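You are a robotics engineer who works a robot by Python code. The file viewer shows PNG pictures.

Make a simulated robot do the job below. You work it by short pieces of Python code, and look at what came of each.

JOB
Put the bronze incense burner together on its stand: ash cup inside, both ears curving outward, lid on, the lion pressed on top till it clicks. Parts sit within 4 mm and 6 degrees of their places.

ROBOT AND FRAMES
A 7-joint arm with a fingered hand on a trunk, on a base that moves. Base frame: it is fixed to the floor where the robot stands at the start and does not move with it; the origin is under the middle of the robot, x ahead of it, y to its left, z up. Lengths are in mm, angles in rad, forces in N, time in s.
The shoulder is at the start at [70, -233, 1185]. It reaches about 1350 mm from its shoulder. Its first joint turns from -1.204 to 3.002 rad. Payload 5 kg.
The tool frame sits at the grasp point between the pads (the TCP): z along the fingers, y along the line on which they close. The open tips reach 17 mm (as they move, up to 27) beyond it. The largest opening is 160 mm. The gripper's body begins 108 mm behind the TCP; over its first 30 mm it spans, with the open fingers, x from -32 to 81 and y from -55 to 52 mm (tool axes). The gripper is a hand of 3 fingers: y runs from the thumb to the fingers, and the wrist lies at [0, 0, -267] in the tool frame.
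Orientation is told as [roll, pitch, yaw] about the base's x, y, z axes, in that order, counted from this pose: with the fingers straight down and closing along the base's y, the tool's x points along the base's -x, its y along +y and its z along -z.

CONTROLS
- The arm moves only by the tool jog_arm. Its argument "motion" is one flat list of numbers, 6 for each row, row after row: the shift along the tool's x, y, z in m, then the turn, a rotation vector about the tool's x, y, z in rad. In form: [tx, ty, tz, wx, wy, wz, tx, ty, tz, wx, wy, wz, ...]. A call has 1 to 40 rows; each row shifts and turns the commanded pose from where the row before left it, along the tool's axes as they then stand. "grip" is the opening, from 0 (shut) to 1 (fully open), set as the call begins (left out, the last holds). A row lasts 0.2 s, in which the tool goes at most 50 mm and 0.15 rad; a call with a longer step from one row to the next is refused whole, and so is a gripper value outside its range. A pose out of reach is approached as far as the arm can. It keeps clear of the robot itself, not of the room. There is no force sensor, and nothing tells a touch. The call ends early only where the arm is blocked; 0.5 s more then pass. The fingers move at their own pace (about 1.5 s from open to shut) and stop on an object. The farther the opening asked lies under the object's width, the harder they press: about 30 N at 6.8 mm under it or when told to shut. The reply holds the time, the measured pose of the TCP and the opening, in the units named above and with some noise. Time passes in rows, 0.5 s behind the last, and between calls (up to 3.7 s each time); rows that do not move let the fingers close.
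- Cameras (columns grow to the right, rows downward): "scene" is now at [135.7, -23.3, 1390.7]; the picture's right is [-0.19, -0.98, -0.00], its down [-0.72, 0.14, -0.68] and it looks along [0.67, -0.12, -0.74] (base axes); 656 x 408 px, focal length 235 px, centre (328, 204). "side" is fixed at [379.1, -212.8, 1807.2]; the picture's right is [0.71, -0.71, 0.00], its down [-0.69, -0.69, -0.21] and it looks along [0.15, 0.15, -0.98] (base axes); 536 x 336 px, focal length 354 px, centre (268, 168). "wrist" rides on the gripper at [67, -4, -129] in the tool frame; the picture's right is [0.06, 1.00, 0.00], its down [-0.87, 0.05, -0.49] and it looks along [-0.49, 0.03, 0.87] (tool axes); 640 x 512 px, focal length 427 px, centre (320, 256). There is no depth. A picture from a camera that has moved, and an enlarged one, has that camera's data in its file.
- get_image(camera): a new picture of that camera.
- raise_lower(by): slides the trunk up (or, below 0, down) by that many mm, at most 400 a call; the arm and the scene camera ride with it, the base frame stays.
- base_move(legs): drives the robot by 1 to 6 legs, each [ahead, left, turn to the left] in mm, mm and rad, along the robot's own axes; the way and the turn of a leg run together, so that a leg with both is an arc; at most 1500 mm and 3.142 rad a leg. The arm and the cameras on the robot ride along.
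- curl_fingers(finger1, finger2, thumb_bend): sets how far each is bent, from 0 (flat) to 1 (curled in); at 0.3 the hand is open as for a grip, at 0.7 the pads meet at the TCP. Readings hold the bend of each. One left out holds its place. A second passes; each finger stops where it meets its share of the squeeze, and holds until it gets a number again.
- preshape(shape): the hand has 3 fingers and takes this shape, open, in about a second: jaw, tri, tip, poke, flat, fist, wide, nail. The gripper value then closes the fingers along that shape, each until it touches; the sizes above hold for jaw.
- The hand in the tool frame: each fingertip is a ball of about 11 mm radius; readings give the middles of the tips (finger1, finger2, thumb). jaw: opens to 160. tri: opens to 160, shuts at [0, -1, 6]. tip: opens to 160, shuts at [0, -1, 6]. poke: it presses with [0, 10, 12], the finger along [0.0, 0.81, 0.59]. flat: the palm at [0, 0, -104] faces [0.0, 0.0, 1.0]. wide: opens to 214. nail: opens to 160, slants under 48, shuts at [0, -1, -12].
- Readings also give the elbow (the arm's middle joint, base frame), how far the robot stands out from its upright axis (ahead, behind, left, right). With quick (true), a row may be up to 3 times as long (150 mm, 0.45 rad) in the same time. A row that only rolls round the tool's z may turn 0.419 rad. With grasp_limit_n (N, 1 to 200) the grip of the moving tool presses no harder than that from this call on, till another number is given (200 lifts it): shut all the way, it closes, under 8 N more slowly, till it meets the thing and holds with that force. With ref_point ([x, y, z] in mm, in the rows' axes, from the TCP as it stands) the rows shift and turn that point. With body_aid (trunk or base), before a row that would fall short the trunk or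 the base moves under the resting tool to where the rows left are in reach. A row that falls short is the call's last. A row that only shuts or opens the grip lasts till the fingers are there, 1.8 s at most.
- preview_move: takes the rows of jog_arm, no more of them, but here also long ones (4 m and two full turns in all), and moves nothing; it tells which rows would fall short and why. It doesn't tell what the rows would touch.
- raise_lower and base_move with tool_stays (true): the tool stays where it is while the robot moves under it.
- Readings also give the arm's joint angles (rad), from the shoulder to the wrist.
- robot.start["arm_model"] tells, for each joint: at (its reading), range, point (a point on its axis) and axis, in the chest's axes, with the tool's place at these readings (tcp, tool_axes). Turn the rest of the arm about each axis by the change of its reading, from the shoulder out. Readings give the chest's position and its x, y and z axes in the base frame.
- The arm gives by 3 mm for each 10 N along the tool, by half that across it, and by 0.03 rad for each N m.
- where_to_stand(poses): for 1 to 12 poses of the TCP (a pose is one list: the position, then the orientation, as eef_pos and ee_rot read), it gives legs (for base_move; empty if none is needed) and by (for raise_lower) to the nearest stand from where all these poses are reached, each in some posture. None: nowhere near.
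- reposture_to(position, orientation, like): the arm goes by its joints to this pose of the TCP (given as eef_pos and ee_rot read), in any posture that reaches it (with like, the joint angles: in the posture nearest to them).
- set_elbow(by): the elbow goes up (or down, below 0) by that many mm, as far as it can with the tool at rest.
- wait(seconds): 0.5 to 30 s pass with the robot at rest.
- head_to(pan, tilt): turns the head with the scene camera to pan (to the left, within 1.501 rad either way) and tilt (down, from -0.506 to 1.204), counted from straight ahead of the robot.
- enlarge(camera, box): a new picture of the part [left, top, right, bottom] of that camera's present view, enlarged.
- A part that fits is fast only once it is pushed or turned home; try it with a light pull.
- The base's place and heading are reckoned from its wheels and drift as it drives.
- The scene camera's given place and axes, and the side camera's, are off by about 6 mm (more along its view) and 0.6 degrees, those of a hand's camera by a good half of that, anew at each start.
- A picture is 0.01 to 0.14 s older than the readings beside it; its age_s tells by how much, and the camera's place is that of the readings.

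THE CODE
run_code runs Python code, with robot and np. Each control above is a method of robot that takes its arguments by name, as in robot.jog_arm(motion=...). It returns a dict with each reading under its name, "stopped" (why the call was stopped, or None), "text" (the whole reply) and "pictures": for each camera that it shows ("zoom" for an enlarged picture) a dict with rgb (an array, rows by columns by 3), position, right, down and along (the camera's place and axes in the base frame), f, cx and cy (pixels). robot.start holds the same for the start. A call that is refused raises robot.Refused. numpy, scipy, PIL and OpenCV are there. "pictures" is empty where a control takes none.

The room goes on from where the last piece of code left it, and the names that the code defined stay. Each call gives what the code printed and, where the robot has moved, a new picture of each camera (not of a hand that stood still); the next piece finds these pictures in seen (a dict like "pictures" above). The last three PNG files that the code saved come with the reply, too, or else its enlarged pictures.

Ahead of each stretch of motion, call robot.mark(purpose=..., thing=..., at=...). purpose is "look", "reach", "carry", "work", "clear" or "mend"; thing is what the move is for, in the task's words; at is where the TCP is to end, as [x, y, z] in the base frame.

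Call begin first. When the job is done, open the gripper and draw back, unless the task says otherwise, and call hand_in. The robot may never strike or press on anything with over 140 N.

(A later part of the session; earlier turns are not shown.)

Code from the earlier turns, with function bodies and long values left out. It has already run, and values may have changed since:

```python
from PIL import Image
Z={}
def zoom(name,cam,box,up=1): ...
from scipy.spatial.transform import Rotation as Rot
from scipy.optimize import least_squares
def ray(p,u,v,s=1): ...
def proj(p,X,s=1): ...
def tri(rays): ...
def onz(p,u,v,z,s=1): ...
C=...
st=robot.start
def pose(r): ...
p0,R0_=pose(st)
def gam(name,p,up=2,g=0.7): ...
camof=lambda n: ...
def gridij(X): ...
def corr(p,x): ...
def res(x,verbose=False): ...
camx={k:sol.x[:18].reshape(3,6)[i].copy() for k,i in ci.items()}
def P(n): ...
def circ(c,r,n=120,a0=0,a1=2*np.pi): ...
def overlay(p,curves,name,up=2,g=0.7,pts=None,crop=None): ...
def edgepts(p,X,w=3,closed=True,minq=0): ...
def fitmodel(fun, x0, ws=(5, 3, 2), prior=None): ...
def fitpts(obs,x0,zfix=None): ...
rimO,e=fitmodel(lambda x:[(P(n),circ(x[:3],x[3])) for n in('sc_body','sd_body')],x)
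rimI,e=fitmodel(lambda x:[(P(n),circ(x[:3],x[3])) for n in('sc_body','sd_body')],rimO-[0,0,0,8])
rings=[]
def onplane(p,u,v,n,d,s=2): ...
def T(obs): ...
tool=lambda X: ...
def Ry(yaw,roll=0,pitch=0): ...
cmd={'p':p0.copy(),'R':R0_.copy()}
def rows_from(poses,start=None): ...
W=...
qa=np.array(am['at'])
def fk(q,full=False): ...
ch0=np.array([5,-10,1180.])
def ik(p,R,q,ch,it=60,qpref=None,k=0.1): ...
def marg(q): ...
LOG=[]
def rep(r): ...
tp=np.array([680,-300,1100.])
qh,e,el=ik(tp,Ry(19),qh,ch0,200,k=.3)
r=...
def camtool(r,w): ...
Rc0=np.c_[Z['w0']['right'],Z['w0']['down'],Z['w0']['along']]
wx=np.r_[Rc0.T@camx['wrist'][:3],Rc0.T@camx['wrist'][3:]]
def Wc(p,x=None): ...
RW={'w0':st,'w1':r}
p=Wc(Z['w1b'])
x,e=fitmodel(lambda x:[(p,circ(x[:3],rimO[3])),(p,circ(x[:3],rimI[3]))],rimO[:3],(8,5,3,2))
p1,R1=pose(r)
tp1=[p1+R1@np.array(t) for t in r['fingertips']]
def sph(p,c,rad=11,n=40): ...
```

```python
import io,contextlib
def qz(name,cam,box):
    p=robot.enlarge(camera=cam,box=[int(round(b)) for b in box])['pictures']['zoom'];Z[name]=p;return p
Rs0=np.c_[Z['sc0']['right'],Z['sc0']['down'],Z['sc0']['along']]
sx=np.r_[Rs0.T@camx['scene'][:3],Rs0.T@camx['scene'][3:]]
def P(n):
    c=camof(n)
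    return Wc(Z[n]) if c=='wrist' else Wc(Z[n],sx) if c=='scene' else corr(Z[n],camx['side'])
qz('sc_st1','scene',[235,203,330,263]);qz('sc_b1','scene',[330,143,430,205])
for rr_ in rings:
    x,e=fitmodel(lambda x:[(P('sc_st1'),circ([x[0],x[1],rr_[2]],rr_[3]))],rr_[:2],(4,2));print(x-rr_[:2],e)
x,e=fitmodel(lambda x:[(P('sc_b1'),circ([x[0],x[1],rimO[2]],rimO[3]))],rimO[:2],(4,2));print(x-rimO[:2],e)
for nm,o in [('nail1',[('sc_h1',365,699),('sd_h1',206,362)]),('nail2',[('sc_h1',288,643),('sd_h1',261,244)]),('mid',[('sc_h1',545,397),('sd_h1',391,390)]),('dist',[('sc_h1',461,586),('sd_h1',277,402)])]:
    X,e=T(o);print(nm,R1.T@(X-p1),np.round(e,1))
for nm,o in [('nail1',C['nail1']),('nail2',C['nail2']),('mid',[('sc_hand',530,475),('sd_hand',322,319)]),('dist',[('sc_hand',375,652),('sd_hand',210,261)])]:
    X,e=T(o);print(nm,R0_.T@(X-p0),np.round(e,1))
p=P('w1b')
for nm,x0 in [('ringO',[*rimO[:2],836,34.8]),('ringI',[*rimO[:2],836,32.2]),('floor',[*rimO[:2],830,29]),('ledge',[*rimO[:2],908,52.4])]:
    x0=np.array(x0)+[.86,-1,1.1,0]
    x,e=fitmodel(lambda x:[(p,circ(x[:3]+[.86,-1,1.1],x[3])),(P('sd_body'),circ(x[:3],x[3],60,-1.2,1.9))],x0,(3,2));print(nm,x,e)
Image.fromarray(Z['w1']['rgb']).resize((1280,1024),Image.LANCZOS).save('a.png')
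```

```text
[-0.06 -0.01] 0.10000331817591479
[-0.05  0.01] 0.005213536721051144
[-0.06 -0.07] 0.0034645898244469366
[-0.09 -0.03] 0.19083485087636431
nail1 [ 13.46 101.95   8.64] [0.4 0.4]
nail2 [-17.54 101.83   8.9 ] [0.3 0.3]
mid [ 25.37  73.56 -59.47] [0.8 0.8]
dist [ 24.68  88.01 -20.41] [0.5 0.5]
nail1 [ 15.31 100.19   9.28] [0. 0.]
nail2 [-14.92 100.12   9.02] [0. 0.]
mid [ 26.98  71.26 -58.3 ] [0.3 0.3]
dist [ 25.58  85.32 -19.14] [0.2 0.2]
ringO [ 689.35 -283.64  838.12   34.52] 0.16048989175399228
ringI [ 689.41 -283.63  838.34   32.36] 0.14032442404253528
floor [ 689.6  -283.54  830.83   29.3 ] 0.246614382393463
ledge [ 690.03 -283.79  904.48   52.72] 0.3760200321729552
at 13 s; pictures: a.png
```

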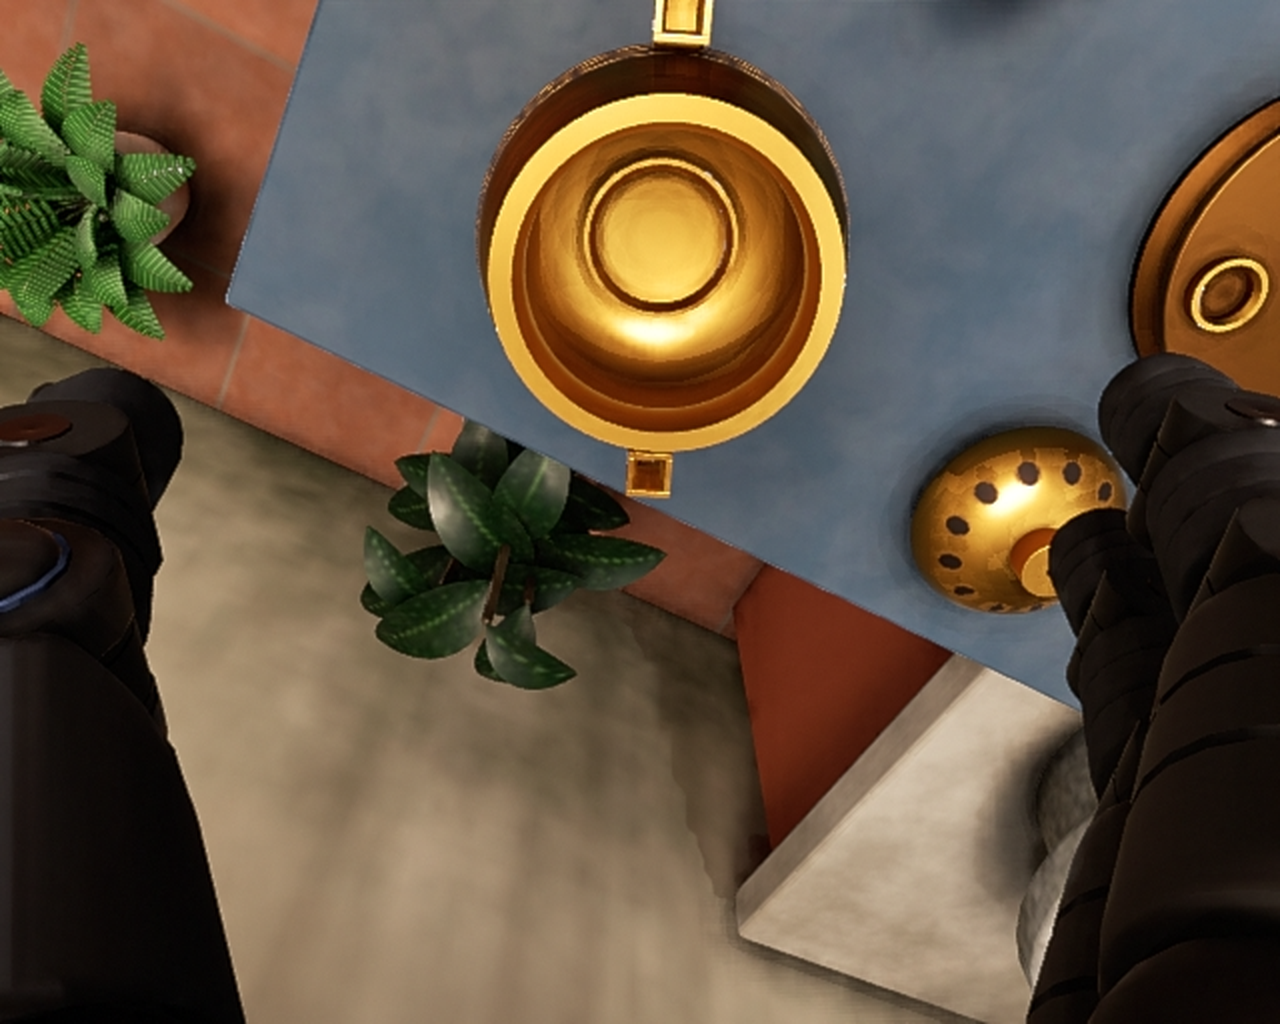

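```python
from scipy.spatial.transform import Slerp
def plan(wps,acc=14.,start=None,wmax=0.135):
    # wps: (pos, R, speed mm/row, blend radius at that point)
    p,R=(cmd['p'],cmd['R']) if start is None else start
    Ps=[np.array(p,float)]+[np.array(w[0],float) for w in wps];Rs=[R]+[w[1] for w in wps]
    L=[max(np.linalg.norm(Ps[i+1]-Ps[i]),300*np.linalg.norm(Rot.from_matrix(Rs[i].T@Rs[i+1]).as_rotvec()),1e-3) for i in range(len(wps))]
    S=np.r_[0,np.cumsum(L)];sl=Slerp(S,Rot.from_matrix(Rs))
    s=np.linspace(0,S[-1],max(int(S[-1]*2),20))
    lin=lambda s:np.stack([np.interp(s,S,[q[k] for q in Ps]) for k in range(3)],-1)
    X=lin(s);RR=sl(s).as_matrix()
    for i in range(1,len(wps)):
        b=wps[i-1][3] if len(wps[i-1])>3 else 0
        b=min(b,L[i-1]*.5 if i>1 else L[i-1]*.95,L[i]*.5 if i<len(wps)-1 else L[i]*.95)
        if b<=0:continue
        m=(s>S[i]-b)&(s<S[i]+b);t=(s[m]-S[i]+b)/(2*b)
        a0,a2=lin(S[i]-b),lin(S[i]+b)
        X[m]=np.outer((1-t)**2,a0)+np.outer(2*t*(1-t),Ps[i])+np.outer(t**2,a2)
        r0=(sl(S[i]).inv()*sl(S[i]-b)).as_rotvec();r2=(sl(S[i]).inv()*sl(S[i]+b)).as_rotvec()
        if m.any():RR[m]=(sl(S[i])*Rot.from_rotvec(np.outer((1-t)**2,r0)+np.outer(t**2,r2))).as_matrix()
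    seg=np.clip(np.searchsorted(S,s,side='left')-1,0,len(wps)-1)
    v=np.array([wps[k][2] for k in seg],float)
    dp=np.linalg.norm(np.diff(X,axis=0),axis=1);da=np.linalg.norm(Rot.from_matrix(np.einsum('nji,njk->nik',RR[:-1],RR[1:])).as_rotvec(),axis=1)
    d=np.maximum(np.maximum(dp,da*47/wmax),1e-6)
    v=np.minimum(v,47);v[0]=v[-1]=1.5
    for i in range(1,len(v)):v[i]=min(v[i],np.sqrt(v[i-1]**2+2*acc*d[i-1]))
    for i in range(len(v)-2,-1,-1):v[i]=min(v[i],np.sqrt(v[i+1]**2+2*acc*d[i]))
    t=np.r_[0,np.cumsum(d/((v[1:]+v[:-1])/2))];n=int(np.ceil(t[-1]))
    tt=np.linspace(0,t[-1],n+1)[1:];tt[-1]=t[-1]
    Xo=np.stack([np.interp(tt,t,X[:,k]) for k in range(3)],-1);Ro=Slerp(t,Rot.from_matrix(RR))(tt).as_matrix()
    return list(zip(Xo,Ro))
def go(wps,grip=None,acc=14.,hold=0,dry=False,**kw):
    ps=plan(wps,acc);ps+= [ps[-1]]*hold
    m=rows_from(ps)
    if len(ps)<=40:
        pv=robot.preview_move(motion=m)['text']
        if dry or 'would fall short' in pv: print(len(ps),'rows:',pv);return None
    else: print('too long',len(ps));return None
    if grip is not None:kw['grip']=grip/160
    r=robot.jog_arm(motion=m,**kw);cmd['p'],cmd['R']=ps[-1][0].copy(),ps[-1][1].copy()
    print(len(ps),'rows; cmd',cmd['p']);rep(r);return r
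def grip(w,n=1,**kw):
    r=robot.jog_arm(motion=[0.]*6*n,grip=w/160,**kw);rep(r);return r
B0=np.array([689.4,-283.9,0])
print(robot.preview_move(motion=rows_from(W[:8]))['text'])
r=go([(B0+[0,0,1000],Ry(19.15),40,40),(B0+[0,0,916],Ry(19.15),25)])
```

```text
every row is in reach
fingertips at the last pose, as now bent (base frame): [[506.0, 88.0, 1044.0], [527.0, 109.0, 1044.0], [645.0, -30.0, 1045.0]]
9 rows; cmd [ 689.4 -283.9  916. ]
stopped None | pos [689.6, -284.9, 915.4] rot [-0.06  0.06 19.37] w 160.1 q [2.187, 0.768, -2.222, 2.026, -1.21, 0.295, 0.831] chest [5.0, -4.8, 1184.2] t 15.7
   tips [[15.3, 90.0, 5.5], [-14.7, 90.1, 6.0], [-0.3, -91.8, 5.2]] bend [0.3, 0.3, 0.29]
at 16 s; pictures: scene, wrist, side
```

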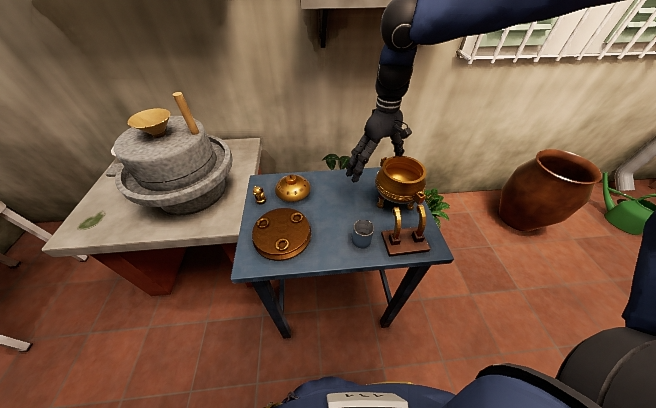

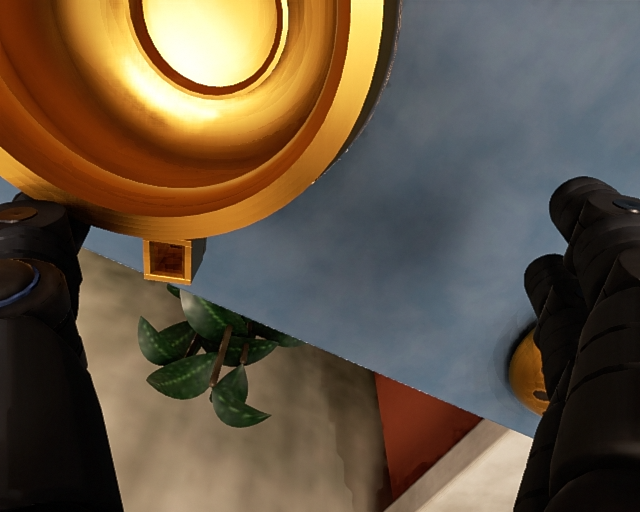

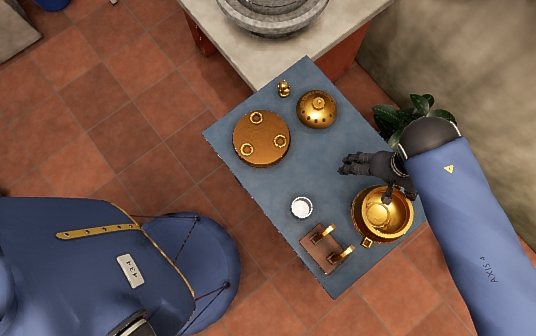

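```python
Z['w2']=seen['wrist'];RW['w2']=r
qz('sc_b2','scene',[335,130,455,215]);qz('sd_b2','side',[325,145,445,255]);qz('sc_all2','scene',[230,140,460,290])
gam('a',Z['sc_b2']);gam('b',Z['sd_b2']);gam('c',Z['sc_all2'])
ps=plan([(B0+[0,0,1000],Ry(19.15),40,40),(B0+[0,0,916],Ry(19.15),25)],start=(tp,Ry(19)))
print(np.array([p for p,_ in ps]));print(r['text'])
```

```text
[[ 680.66 -298.86 1092.93]
 [ 682.4  -295.88 1074.42]
 [ 685.22 -291.06 1044.47]
 [ 687.86 -286.54 1011.38]
 [ 688.96 -284.65  987.44]
 [ 689.39 -283.92  964.66]
 [ 689.4  -283.9   941.87]
 [ 689.4  -283.9   923.19]
 [ 689.4  -283.9   916.  ]]
clock: 15.7
eef_pos: [689.6, -284.9, 915.4]
ee_rot: [-0.001, 0.001, 0.338]
gripper_width: 160.1
shape: jaw
bend: [0.3, 0.3, 0.29]
fingertips: [[15.3, 90.0, 5.5], [-14.7, 90.1, 6.0], [-0.3, -91.8, 5.2]]
joint angles: [2.187, 0.768, -2.222, 2.026, -1.21, 0.295, 0.831]
elbow: [429.8, -601.4, 1411.2]
joints allow a turn about the tool's z of: [2.094, -3.84]
trunk travel left (down, up): [-575.0, 365.0]
robot x, y, heading: [-0.7, 3.2, -0.005]
stands out: [748.0, 280.0, 280.0, 705.0]
chest position: [5.0, -4.8, 1184.2]
chest axes: [[1.0, 0.0001, -0.0046], [-0.0001, 1.0, 0.0045], [0.0046, -0.0045, 1.0]]
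head pan, tilt: [-0.19, 0.824]
at 16 s; pictures: a.png, b.png, c.png
```

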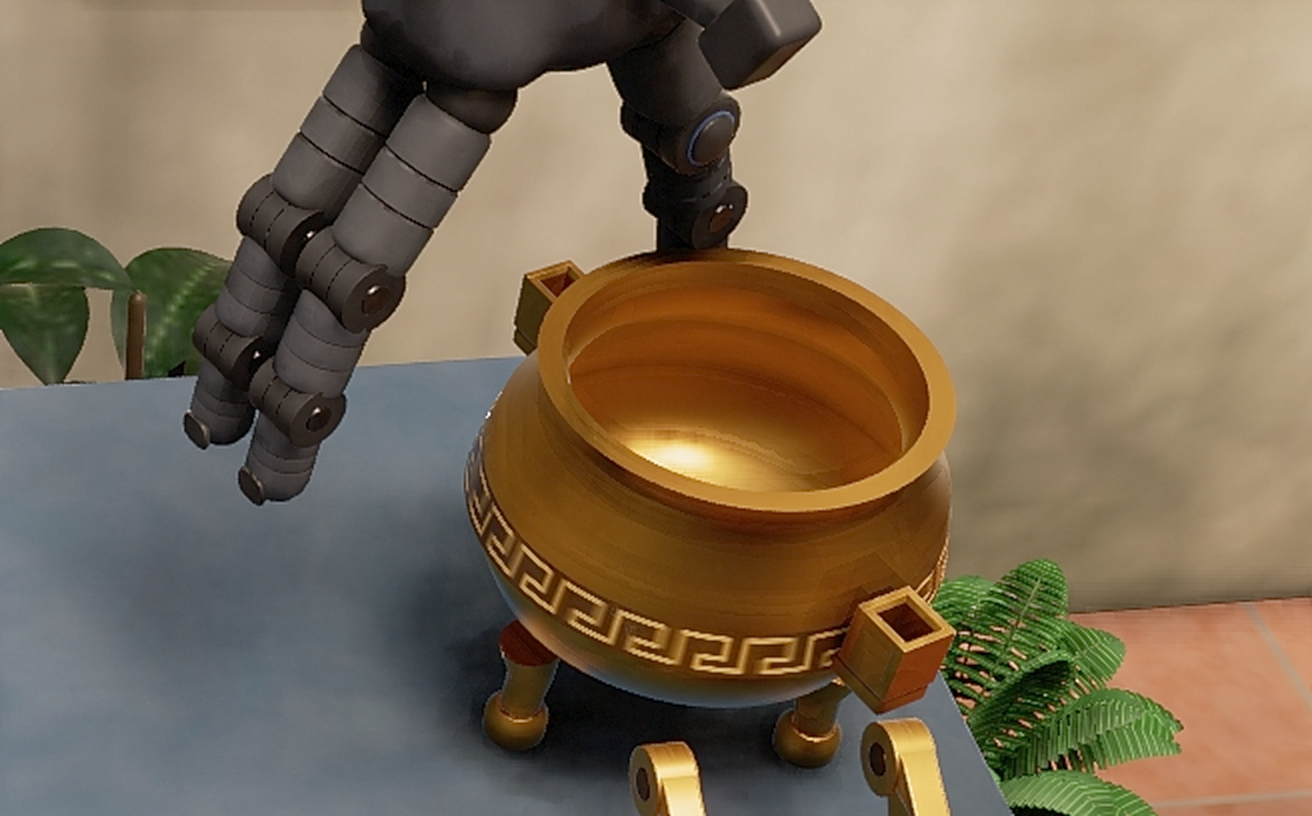

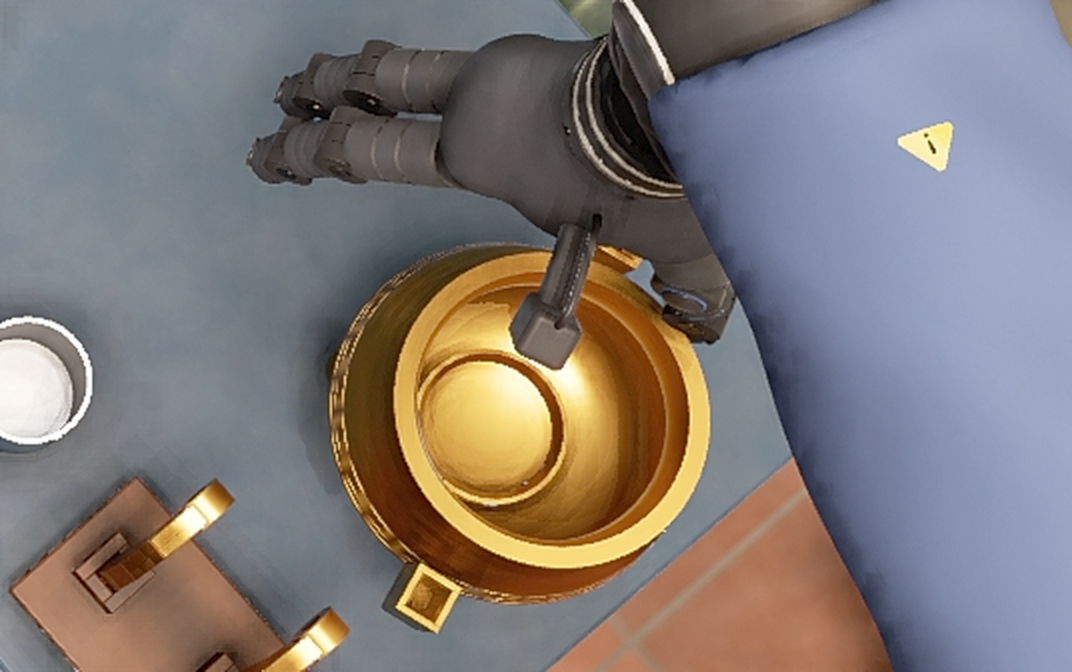

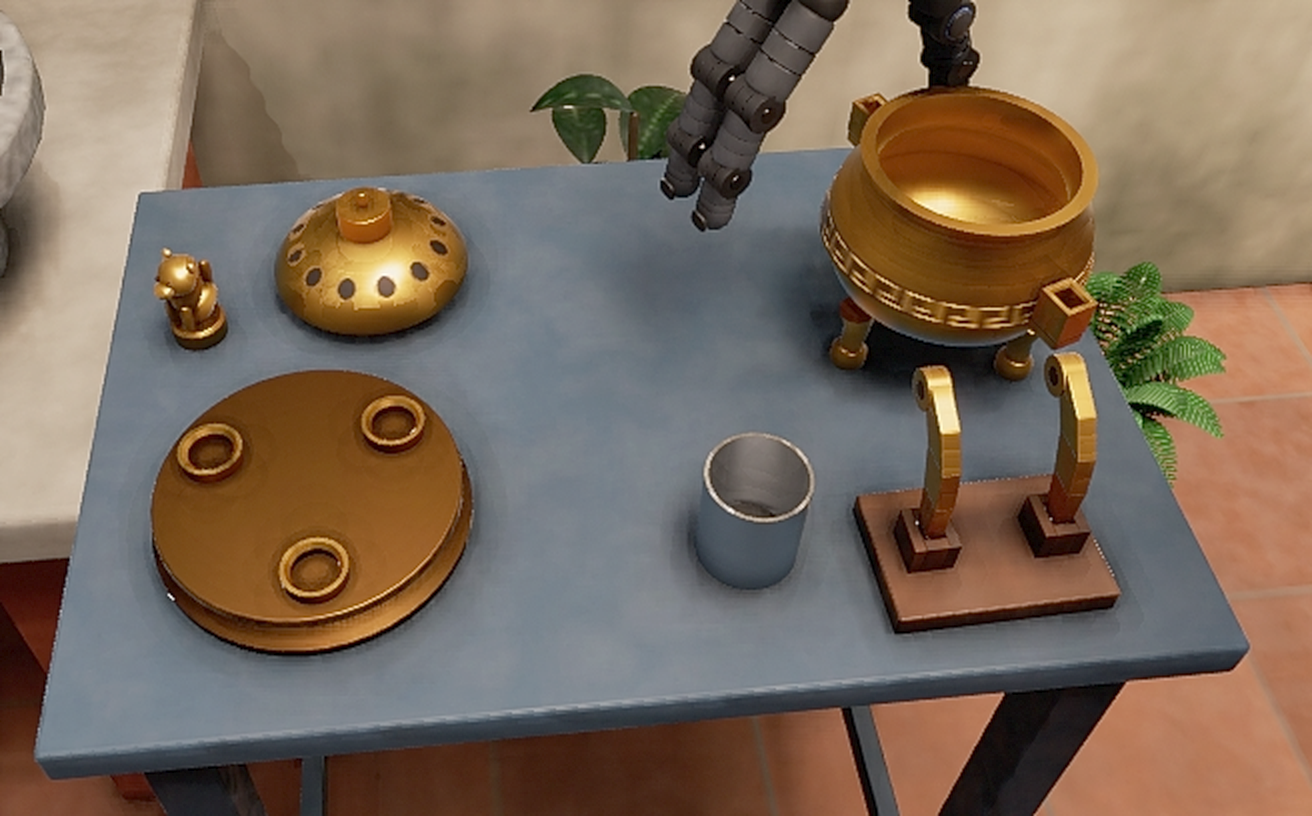

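```python
def seg(a,b,n=10):return np.linspace(a,b,n+2)[1:-1]
def rect(u0,u1,v0,v1,z,n=8):
    c=[[u0,v0,z],[u1,v0,z],[u1,v1,z],[u0,v1,z]];return [seg(c[i],c[(i+1)%4],n) for i in range(4)]
# body frame: origin at the rim's centre, x toward a socket
SZ=-28.3
def bodycurves(socks=(1,-1)):
    cs=[circ([0,0,0],64.3),circ([0,0,0],56.15)]
    for s in socks: cs+=[c*[s,s,1] for c in rect(79,100,-9.6,9.6,SZ)]
    return cs
def xf(x,X): return Rot.from_euler('zxy',[x[3],x[4],x[5]],degrees=True).apply(X)+x[:3]
x,e=fitpts([(P('sc_b2'),[(538,350),(957,408),(790,511),(720,250)]),(P('sd_b2'),[(394,400),(711,420),(560,568)])],[640,-350,920,64]);print(x,e)
for o in [[('sc_b2',908,586),('sd_b2',460,588)],[('sc_b2',954,630),('sd_b2',436,632)],[('sc_b2',858,606),('sd_b2',420,562)],[('sc_b2',904,653),('sd_b2',396,604)]]:print(T(o))
cams=[P('sc_b2'),P('sd_b2')]
xb,e=fitmodel(lambda x:[(p,xf(x,c)) for p in cams for c in bodycurves((-1,))],[*x[:3],19,0,0],(5,3,2));print(xb,e)
overlay(cams[0],[xf(xb,c) for c in bodycurves()],'a');overlay(cams[1],[xf(xb,c) for c in bodycurves()],'b');overlay(P('w2'),[xf(xb,c) for c in bodycurves()],'c')
p2,R2=pose(r)
for t in r['fingertips']:
    X=cmd['p']+cmd['R']@np.array(t);print(X,np.linalg.norm(X[:2]-xb[:2]))
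```

```text
[ 647.09 -355.37  921.13   64.14] 0.6837370218490761
(array([ 572.03, -382.17,  894.61]), [np.float64(0.0809666227342207), np.float64(0.08096662273421082)])
(array([ 551.75, -386.97,  894.98]), [np.float64(0.2605654285224985), np.float64(0.26056542852247677)])
(array([ 567.99, -363.83,  893.87]), [np.float64(0.2588613531101552), np.float64(0.2588613531103404)])
(array([ 548.1 , -368.8 ,  893.08]), [np.float64(0.6306432540385145), np.float64(0.6306432540383732)])
[ 646.91 -354.85  922.     19.26    0.05   -0.05] 0.18242610607674647
[ 645.42 -203.9   910.5 ] 150.95783379506955
[ 673.73 -193.96  910.  ] 163.10631202931205
[ 719.8  -370.52  910.8 ] 74.55306134283447
at 16 s; pictures: a.png, b.png, c.png
```

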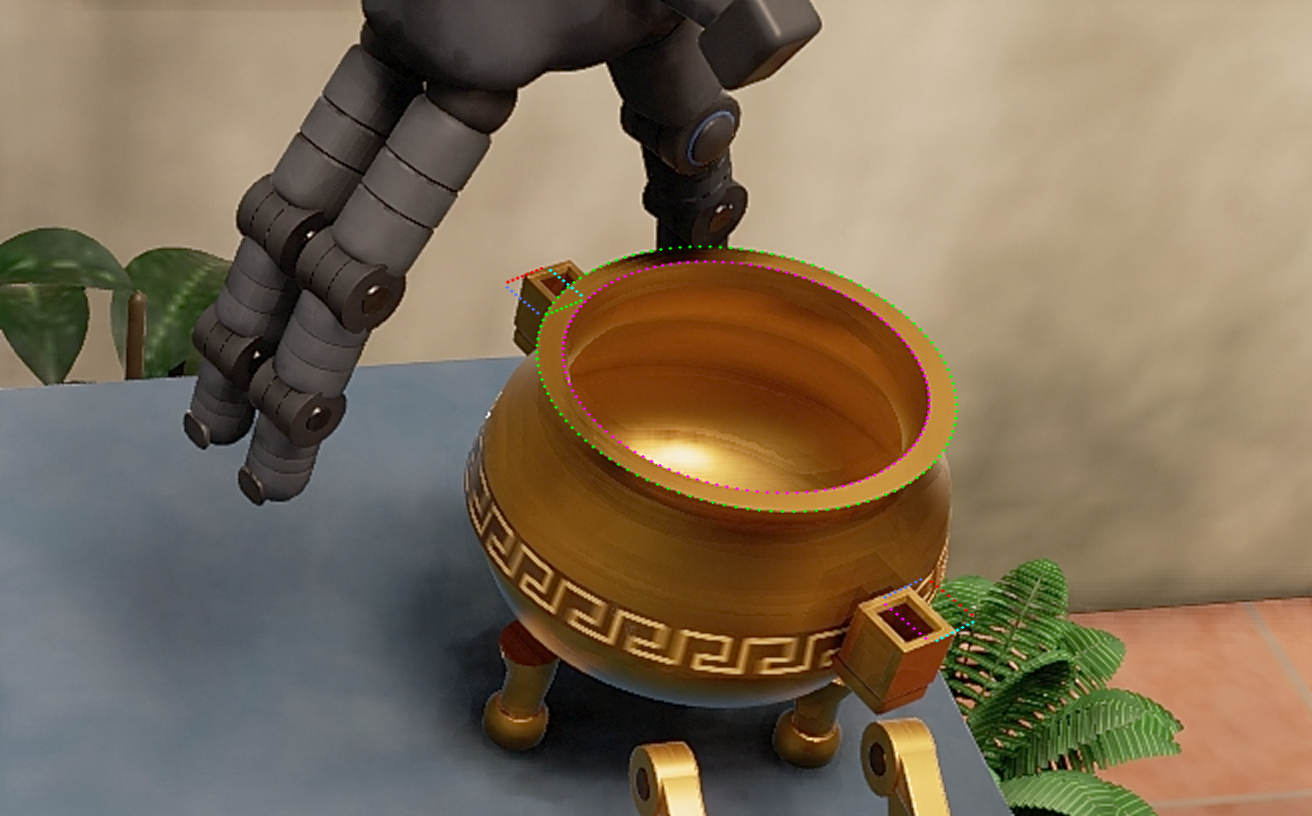

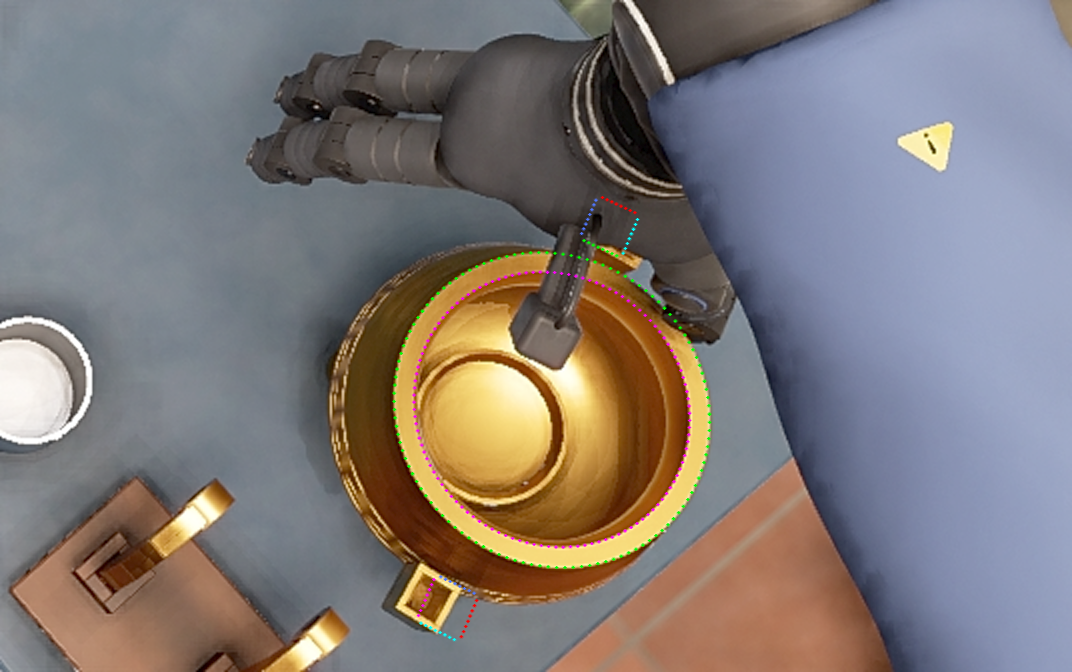

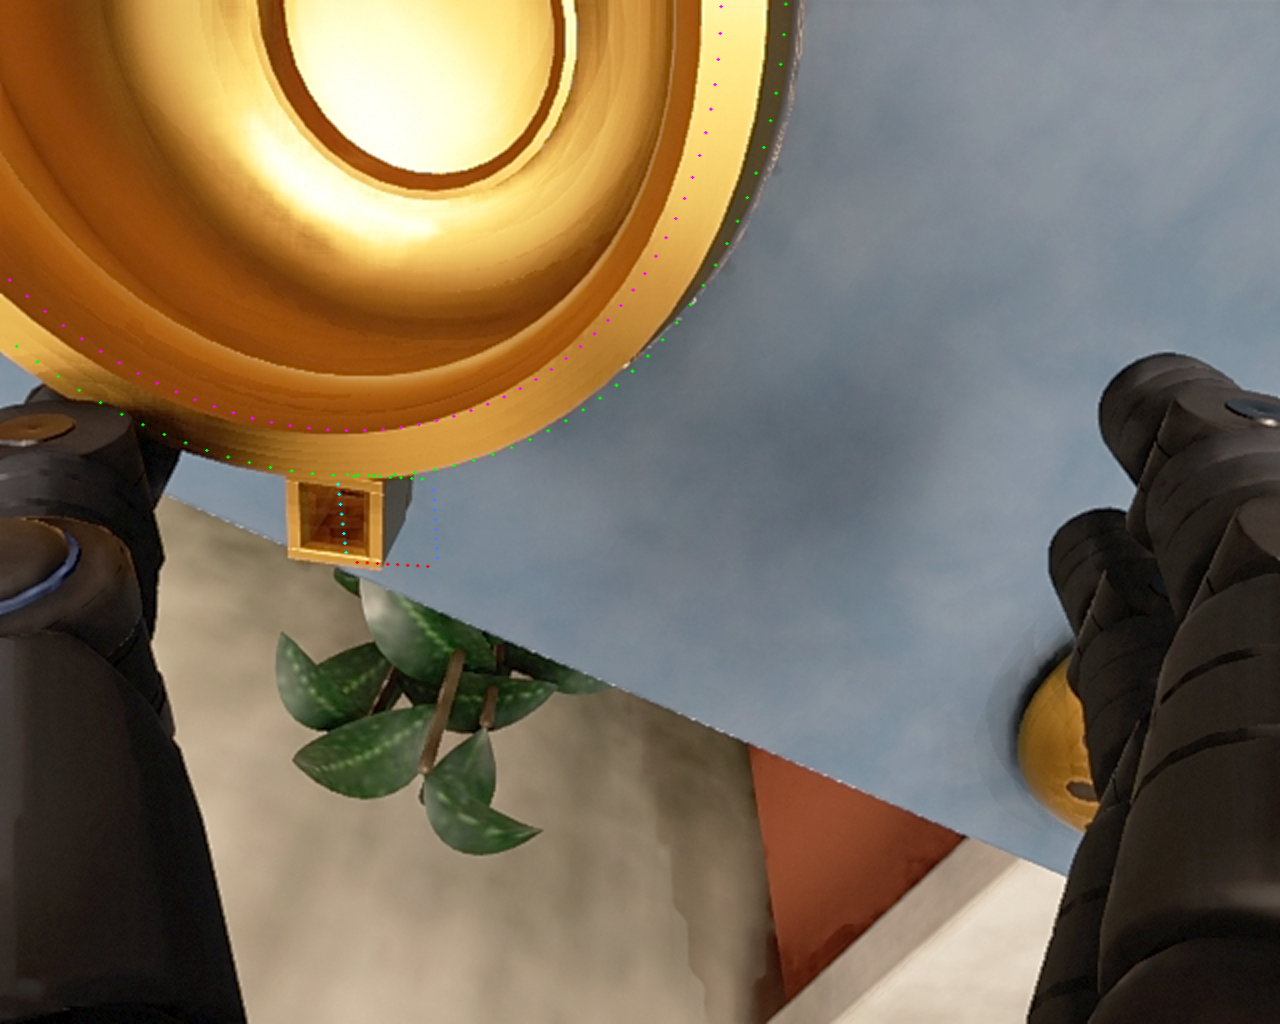

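```python
xb,e=fitmodel(lambda x:[(p,xf(x,c)) for p in cams for c in bodycurves((-1,))],[*xb[:3],13.3,0,0],(3,2));print(xb,e)
B1=np.array([xb[0]-.2,xb[1]-.2,916.]);yb=xb[3]
wp=[]
for a_,rad,yw,sp in [(-16,82,18.8,12),(-35,88,17,25),(-56,91,15,25)]:
    th_=B1+rad*np.array([np.cos(np.radians(a_)),np.sin(np.radians(a_)),0]);R=Ry(yw)
    wp.append((th_+R[:,1]*91.8,R,sp,15))
wp.append((B1,Ry(yb),25))
for p,R in plan(wp):
    print(p,[round(float(np.linalg.norm((p+R@np.array(t))[:2]-xb[:2])),1) for t in r['fingertips']])
robot.mark(purpose='mend',thing='burner body',at=B1.tolist())
r=go(wp,acc=10)
```

```text
[ 646.91 -354.84  922.01   13.8     0.04   -0.03] 0.17415593747503935
[ 693.43 -289.69  916.  ] [145.4, 158.3, 79.4]
[ 693.83 -304.97  916.  ] [130.9, 144.0, 84.1]
[ 685.55 -326.09  916.  ] [110.8, 122.5, 87.7]
[ 669.83 -342.7   916.  ] [96.4, 103.9, 89.7]
[ 653.27 -351.84  916.  ] [91.7, 94.0, 90.7]
[ 646.71 -355.04  916.  ] [91.2, 91.1, 91.9]
7 rows; cmd [ 646.71 -355.04  916.  ]
stopped None | pos [644.5, -354.8, 917.3] rot [-0.11 -0.29 13.92] w 159.3 q [2.243, 0.923, -2.258, 2.108, -1.267, 0.262, 0.845] chest [3.9, -5.4, 1184.9] t 17.5
   tips [[15.3, 90.0, 5.5], [-14.7, 90.1, 6.0], [-0.2, -91.1, 5.1]] bend [0.3, 0.3, 0.3]
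at 18 s; pictures: scene, wrist, side
```

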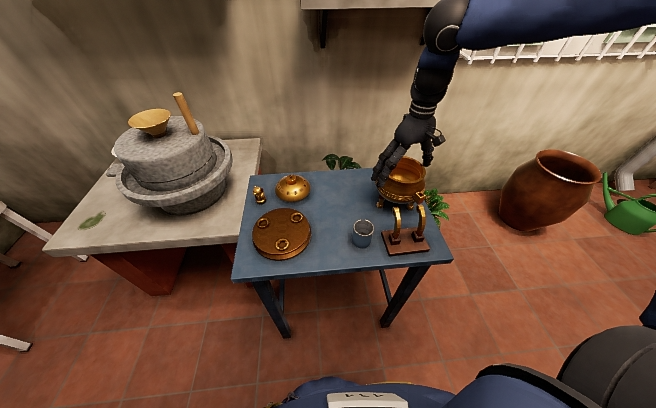

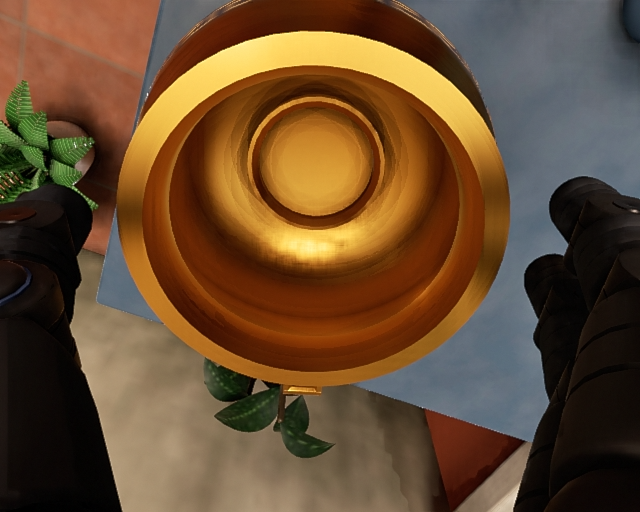

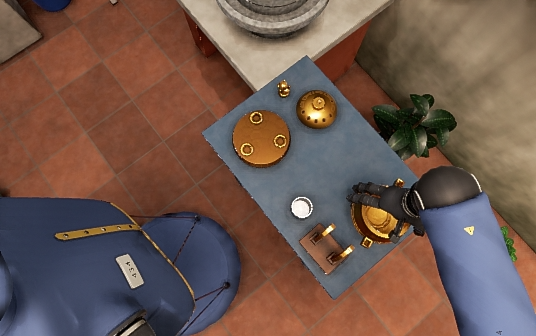

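```python
Z['w3']=seen['wrist'];RW['w3']=r
qz('sc_b3','scene',[345,120,465,215]);qz('sd_b3','side',[325,160,445,260])
cams=[P('sc_b3'),P('sd_b3')]
xb3,e=fitmodel(lambda x:[(p,xf(x,c)) for p in cams for c in bodycurves((-1,))],xb,(2,1.5));print(xb3,e)
xb0=np.r_[rimO[:3],19.15,0,0]
inner=[circ([0,0,830.8-922],29.3),circ([0,0,838.2-922],34.5)]
def Wc2(p,x):   # mount error (6) and world offset (3)
    q=Wc(p,x[:6]);q['position']=q['position']+x[6:9];return q
def mdl(x):
    o=[]
    for n,b in [('w1b',xb0),('w2',xb),('w3',xb)]:
        p=Wc2(Z[n],x)
        o+=[(p,xf(b,c)) for c in bodycurves(())+inner[:1]]
    p=Wc2(Z['w1'],x);o+=[(p,circ(rings[1],17.6,40))]
    p=Wc2(Z['w1b'],x);o+=[(p,xf(xb0,c)) for c in bodycurves((1,))[2:]]
    p=Wc2(Z['w2'],x);o+=[(p,xf(xb,c)) for c in bodycurves((1,))[2:]]
    return o
xw,e=fitmodel(mdl,np.r_[wx,0,0,0],(10,6,3,2),prior=lambda x:np.r_[x[:3]/4,x[3:6]/.006,x[6:]/2]*.3);print(wx*[1,1,1,57.3,57.3,57.3],xw*[1,1,1,57.3,57.3,57.3,1,1,1],e)
overlay(Wc2(Z['w3'],xw),[xf(xb,c) for c in bodycurves()+inner],'a');overlay(Wc2(Z['w2'],xw),[xf(xb,c) for c in bodycurves()+inner],'b');overlay(cams[0],[xf(xb,c) for c in bodycurves()],'c')
for n in RW: print(n,camtool(RW[n],Z[n])[0])
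```

```text
[ 646.91 -354.82  921.94   13.86    0.12   -0.07] 0.12091541750131729
[-1.73  1.87 -2.69  0.01  0.14 -0.15] [   9.89   71.15  -97.58    0.19   -0.08   -0.1    -8.94  -13.26 -117.89] 0.20434209142563234
w0 [  67.3   -2.8 -127.5]
w1 [  65.53   -2.4  -129.  ]
w2 [  66.46   -4.59 -128.43]
w3 [  66.15   -2.86 -128.83]
at 18 s; pictures: a.png, b.png, c.png
```

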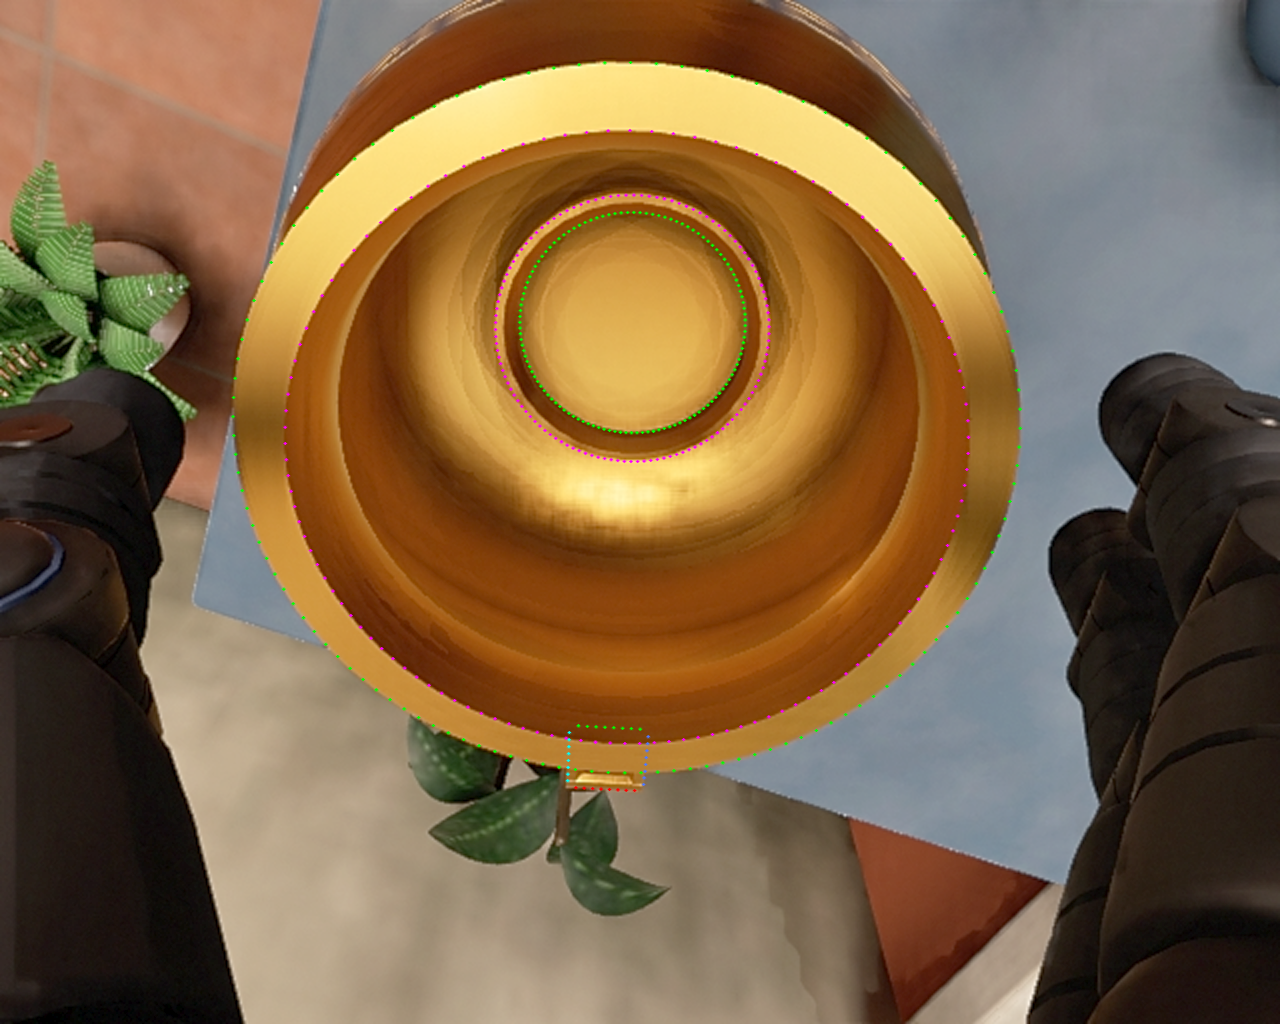

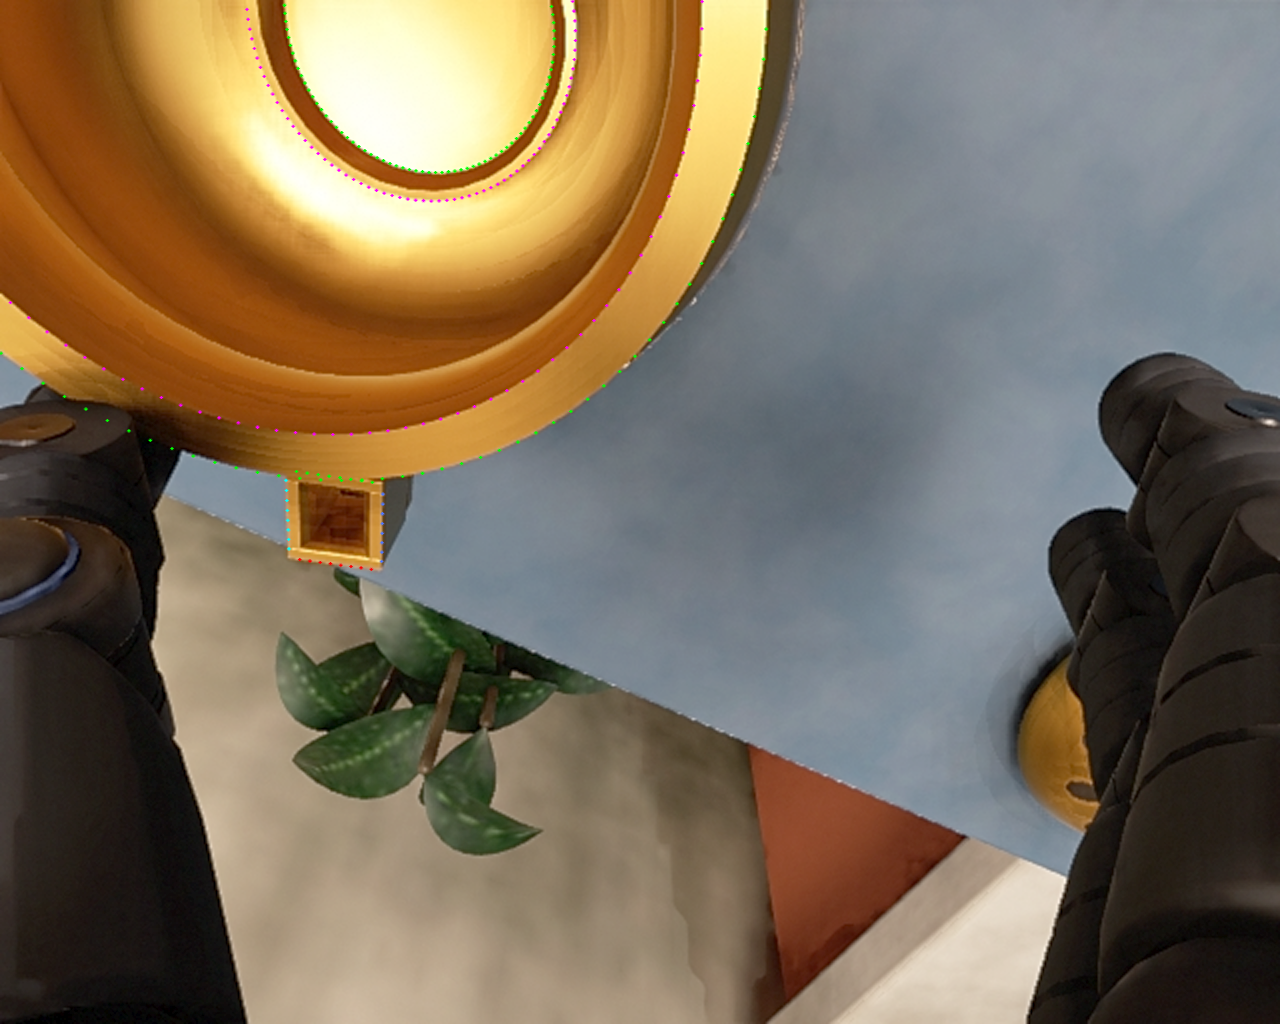

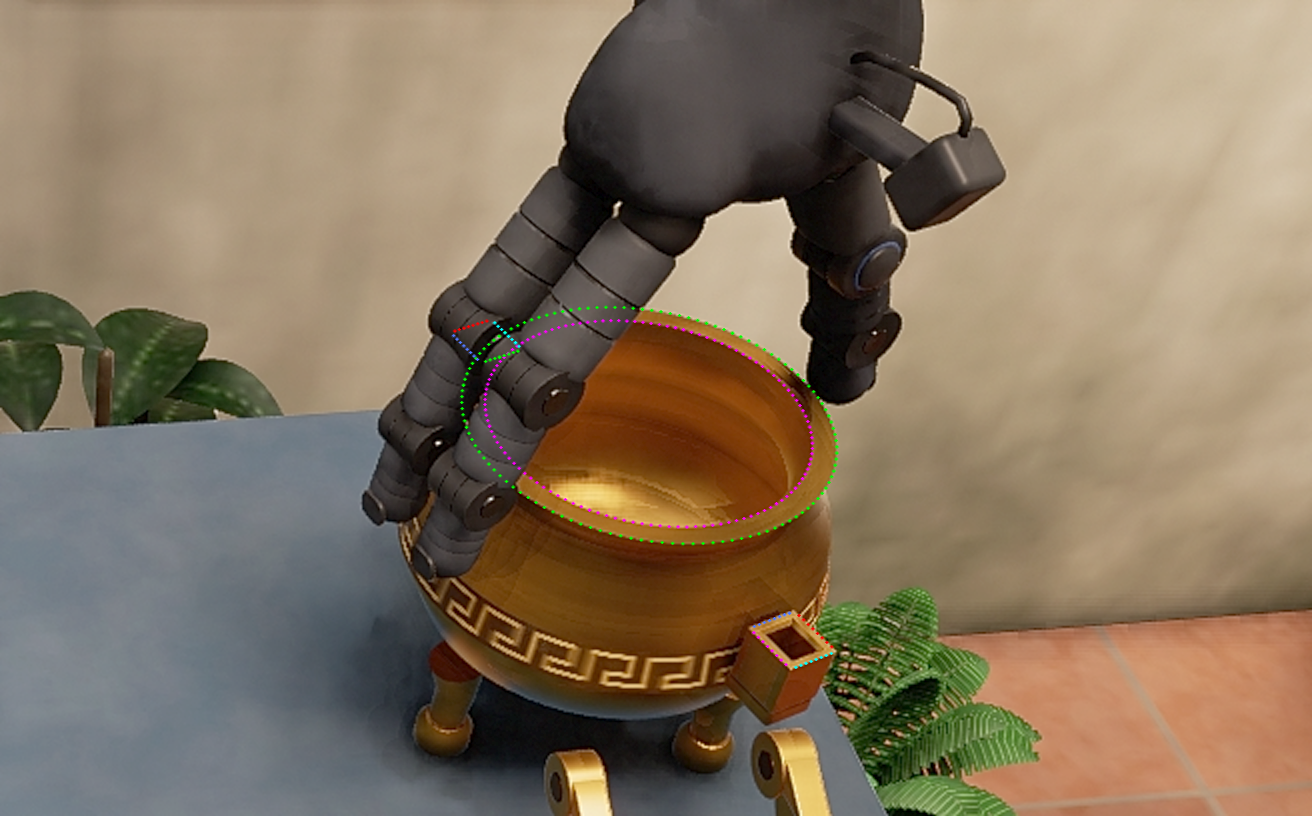

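```python
def fitmodel(fun,x0,ws=(5,3,2),prior=None,fs=.5):
    x=np.array(x0,float)
    for w in ws:
        E=[edgepts(p,X,w) for p,X in fun(x)]
        def raw(x): return np.concatenate([((proj(p,X)-e)*n).sum(1)[ok] for (p,X),(e,n,ok) in zip(fun(x),E)])
        f=max(fs,w/4)
        def rr(x):
            r=raw(x);r=np.sign(r)*f*np.sqrt(np.log1p((r/f)**2))
            return r if prior is None else np.r_[r,prior(x)]
        x=least_squares(rr,x,x_scale='jac',max_nfev=30).x
    return x,np.median(np.abs(raw(x)))
xw,e=fitmodel(mdl,np.r_[wx,0,0,0],(10,6,3,2),prior=lambda x:np.r_[x[:3]/3,x[3:6]/.006,x[6:]/1.5]*3);print(xw*[1,1,1,57.3,57.3,57.3,1,1,1],e)
robot.mark(purpose='reach',thing='burner body',at=B1.tolist())
r=grip(100)
qz('sc_b4','scene',[345,120,465,215]);gam('a',Z['sc_b4'])
```

```text
[ 0.2   2.27 -0.56  0.2  -0.01  0.16 -0.49 -0.63  0.45] 0.29002357914556126
stopped None | pos [644.4, -355.3, 916.8] rot [-0.11 -0.17 14.04] w 111.6 q [2.243, 0.922, -2.258, 2.107, -1.267, 0.262, 0.843] chest [4.0, -5.7, 1184.9] t 19.2
   tips [[15.5, 63.9, 5.9], [-16.0, 64.7, 6.7], [-0.4, -71.8, 6.0]] bend [0.43, 0.43, 0.41]
at 19 s; pictures: scene, wrist, side, a.png
```

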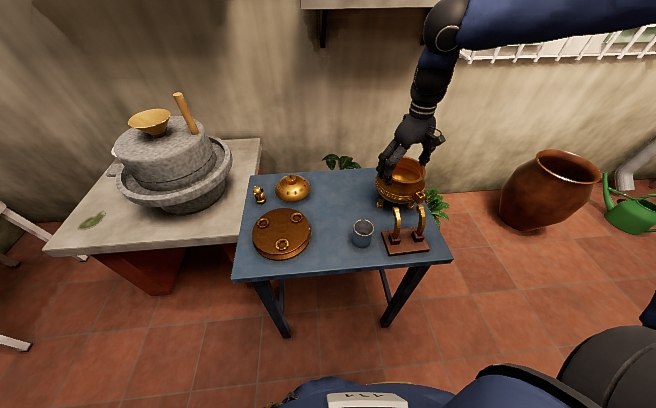

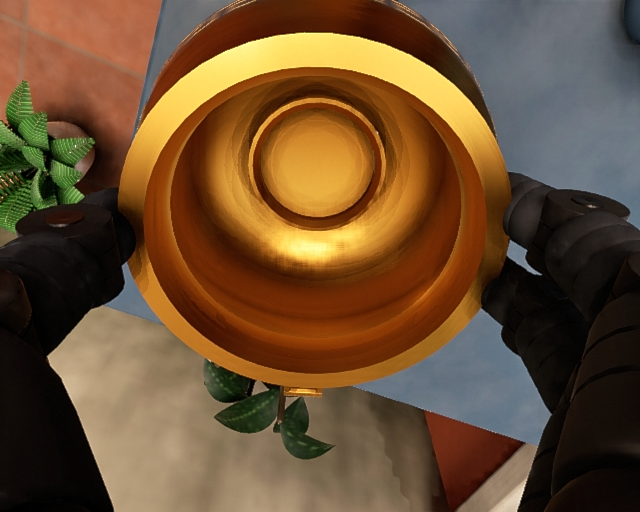

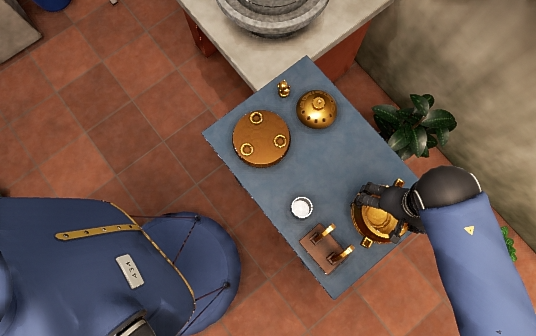

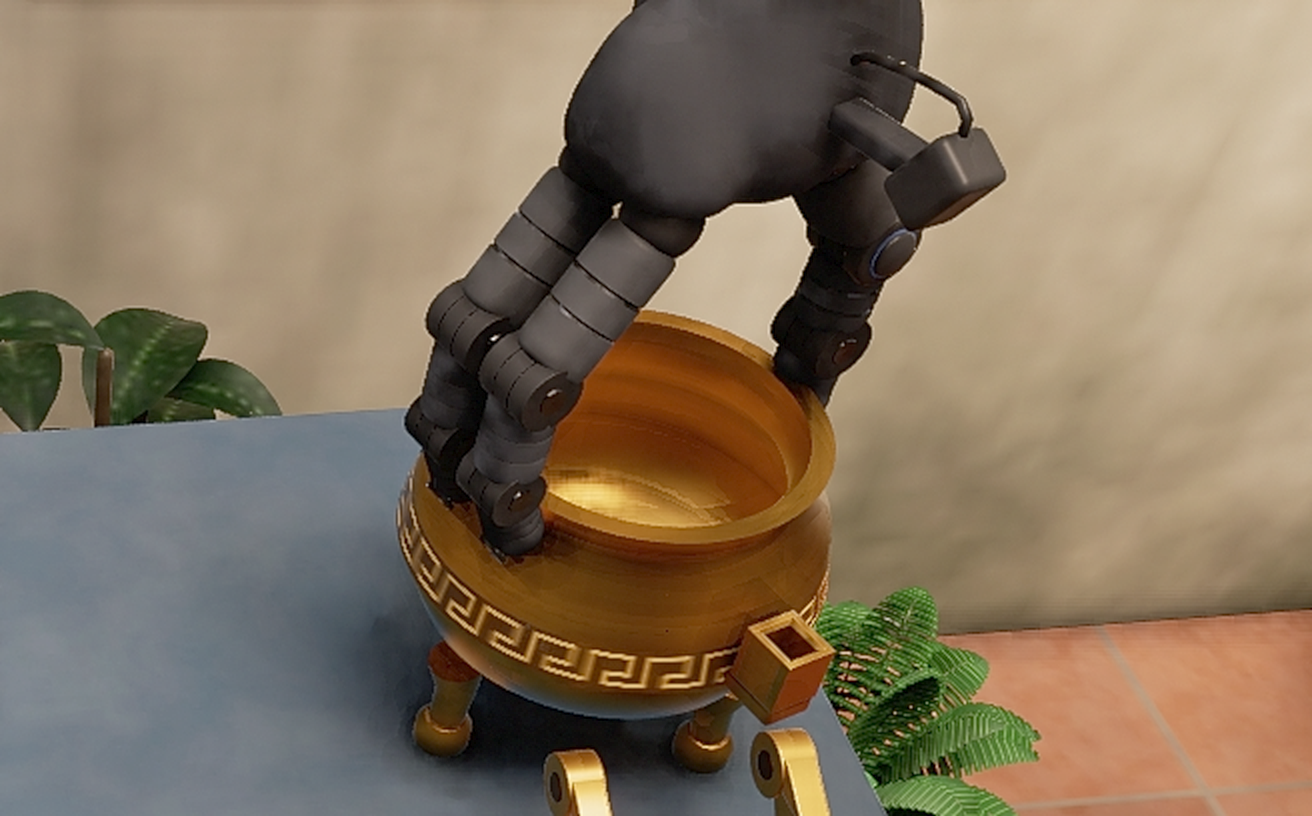

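```python
SC=np.mean([q[:2] for q in rings],0);ra=np.degrees(np.arctan2(*(rings[0][:2]-SC)[::-1])),np.degrees(np.arctan2(*(rings[1][:2]-SC)[::-1])),np.degrees(np.arctan2(*(rings[2][:2]-SC)[::-1]));print(SC,ra)
V=lambda *a:np.array(a,float)
robot.mark(purpose='carry',thing='burner body',at=[SC[0],SC[1],945])
r=go([(V(B1[0]+1,B1[1]+2,985),Ry(yb),18,25),(V(635,-170,990),Ry(48),35,80),(V(SC[0],SC[1],985),Ry(90.15),35,20),(V(SC[0],SC[1],968),Ry(90.15),15)],acc=9)
```

```text
[580.41  34.72] (np.float64(60.16256561720373), np.float64(-59.84831206039873), np.float64(-179.837891174424))
21 rows; cmd [580.41  34.72 968.  ]
stopped None | pos [579.4, 35.2, 968.0] rot [ 0.23 -0.17 90.07] w 111.4 q [2.192, 0.291, -1.97, 2.135, -1.079, 0.393, 0.25] chest [4.8, -3.3, 1187.2] t 23.9
   tips [[15.3, 62.6, 6.9], [-14.9, 65.1, 7.0], [-0.4, -71.8, 6.0]] bend [0.43, 0.43, 0.41]
at 24 s; pictures: scene, wrist, side
```

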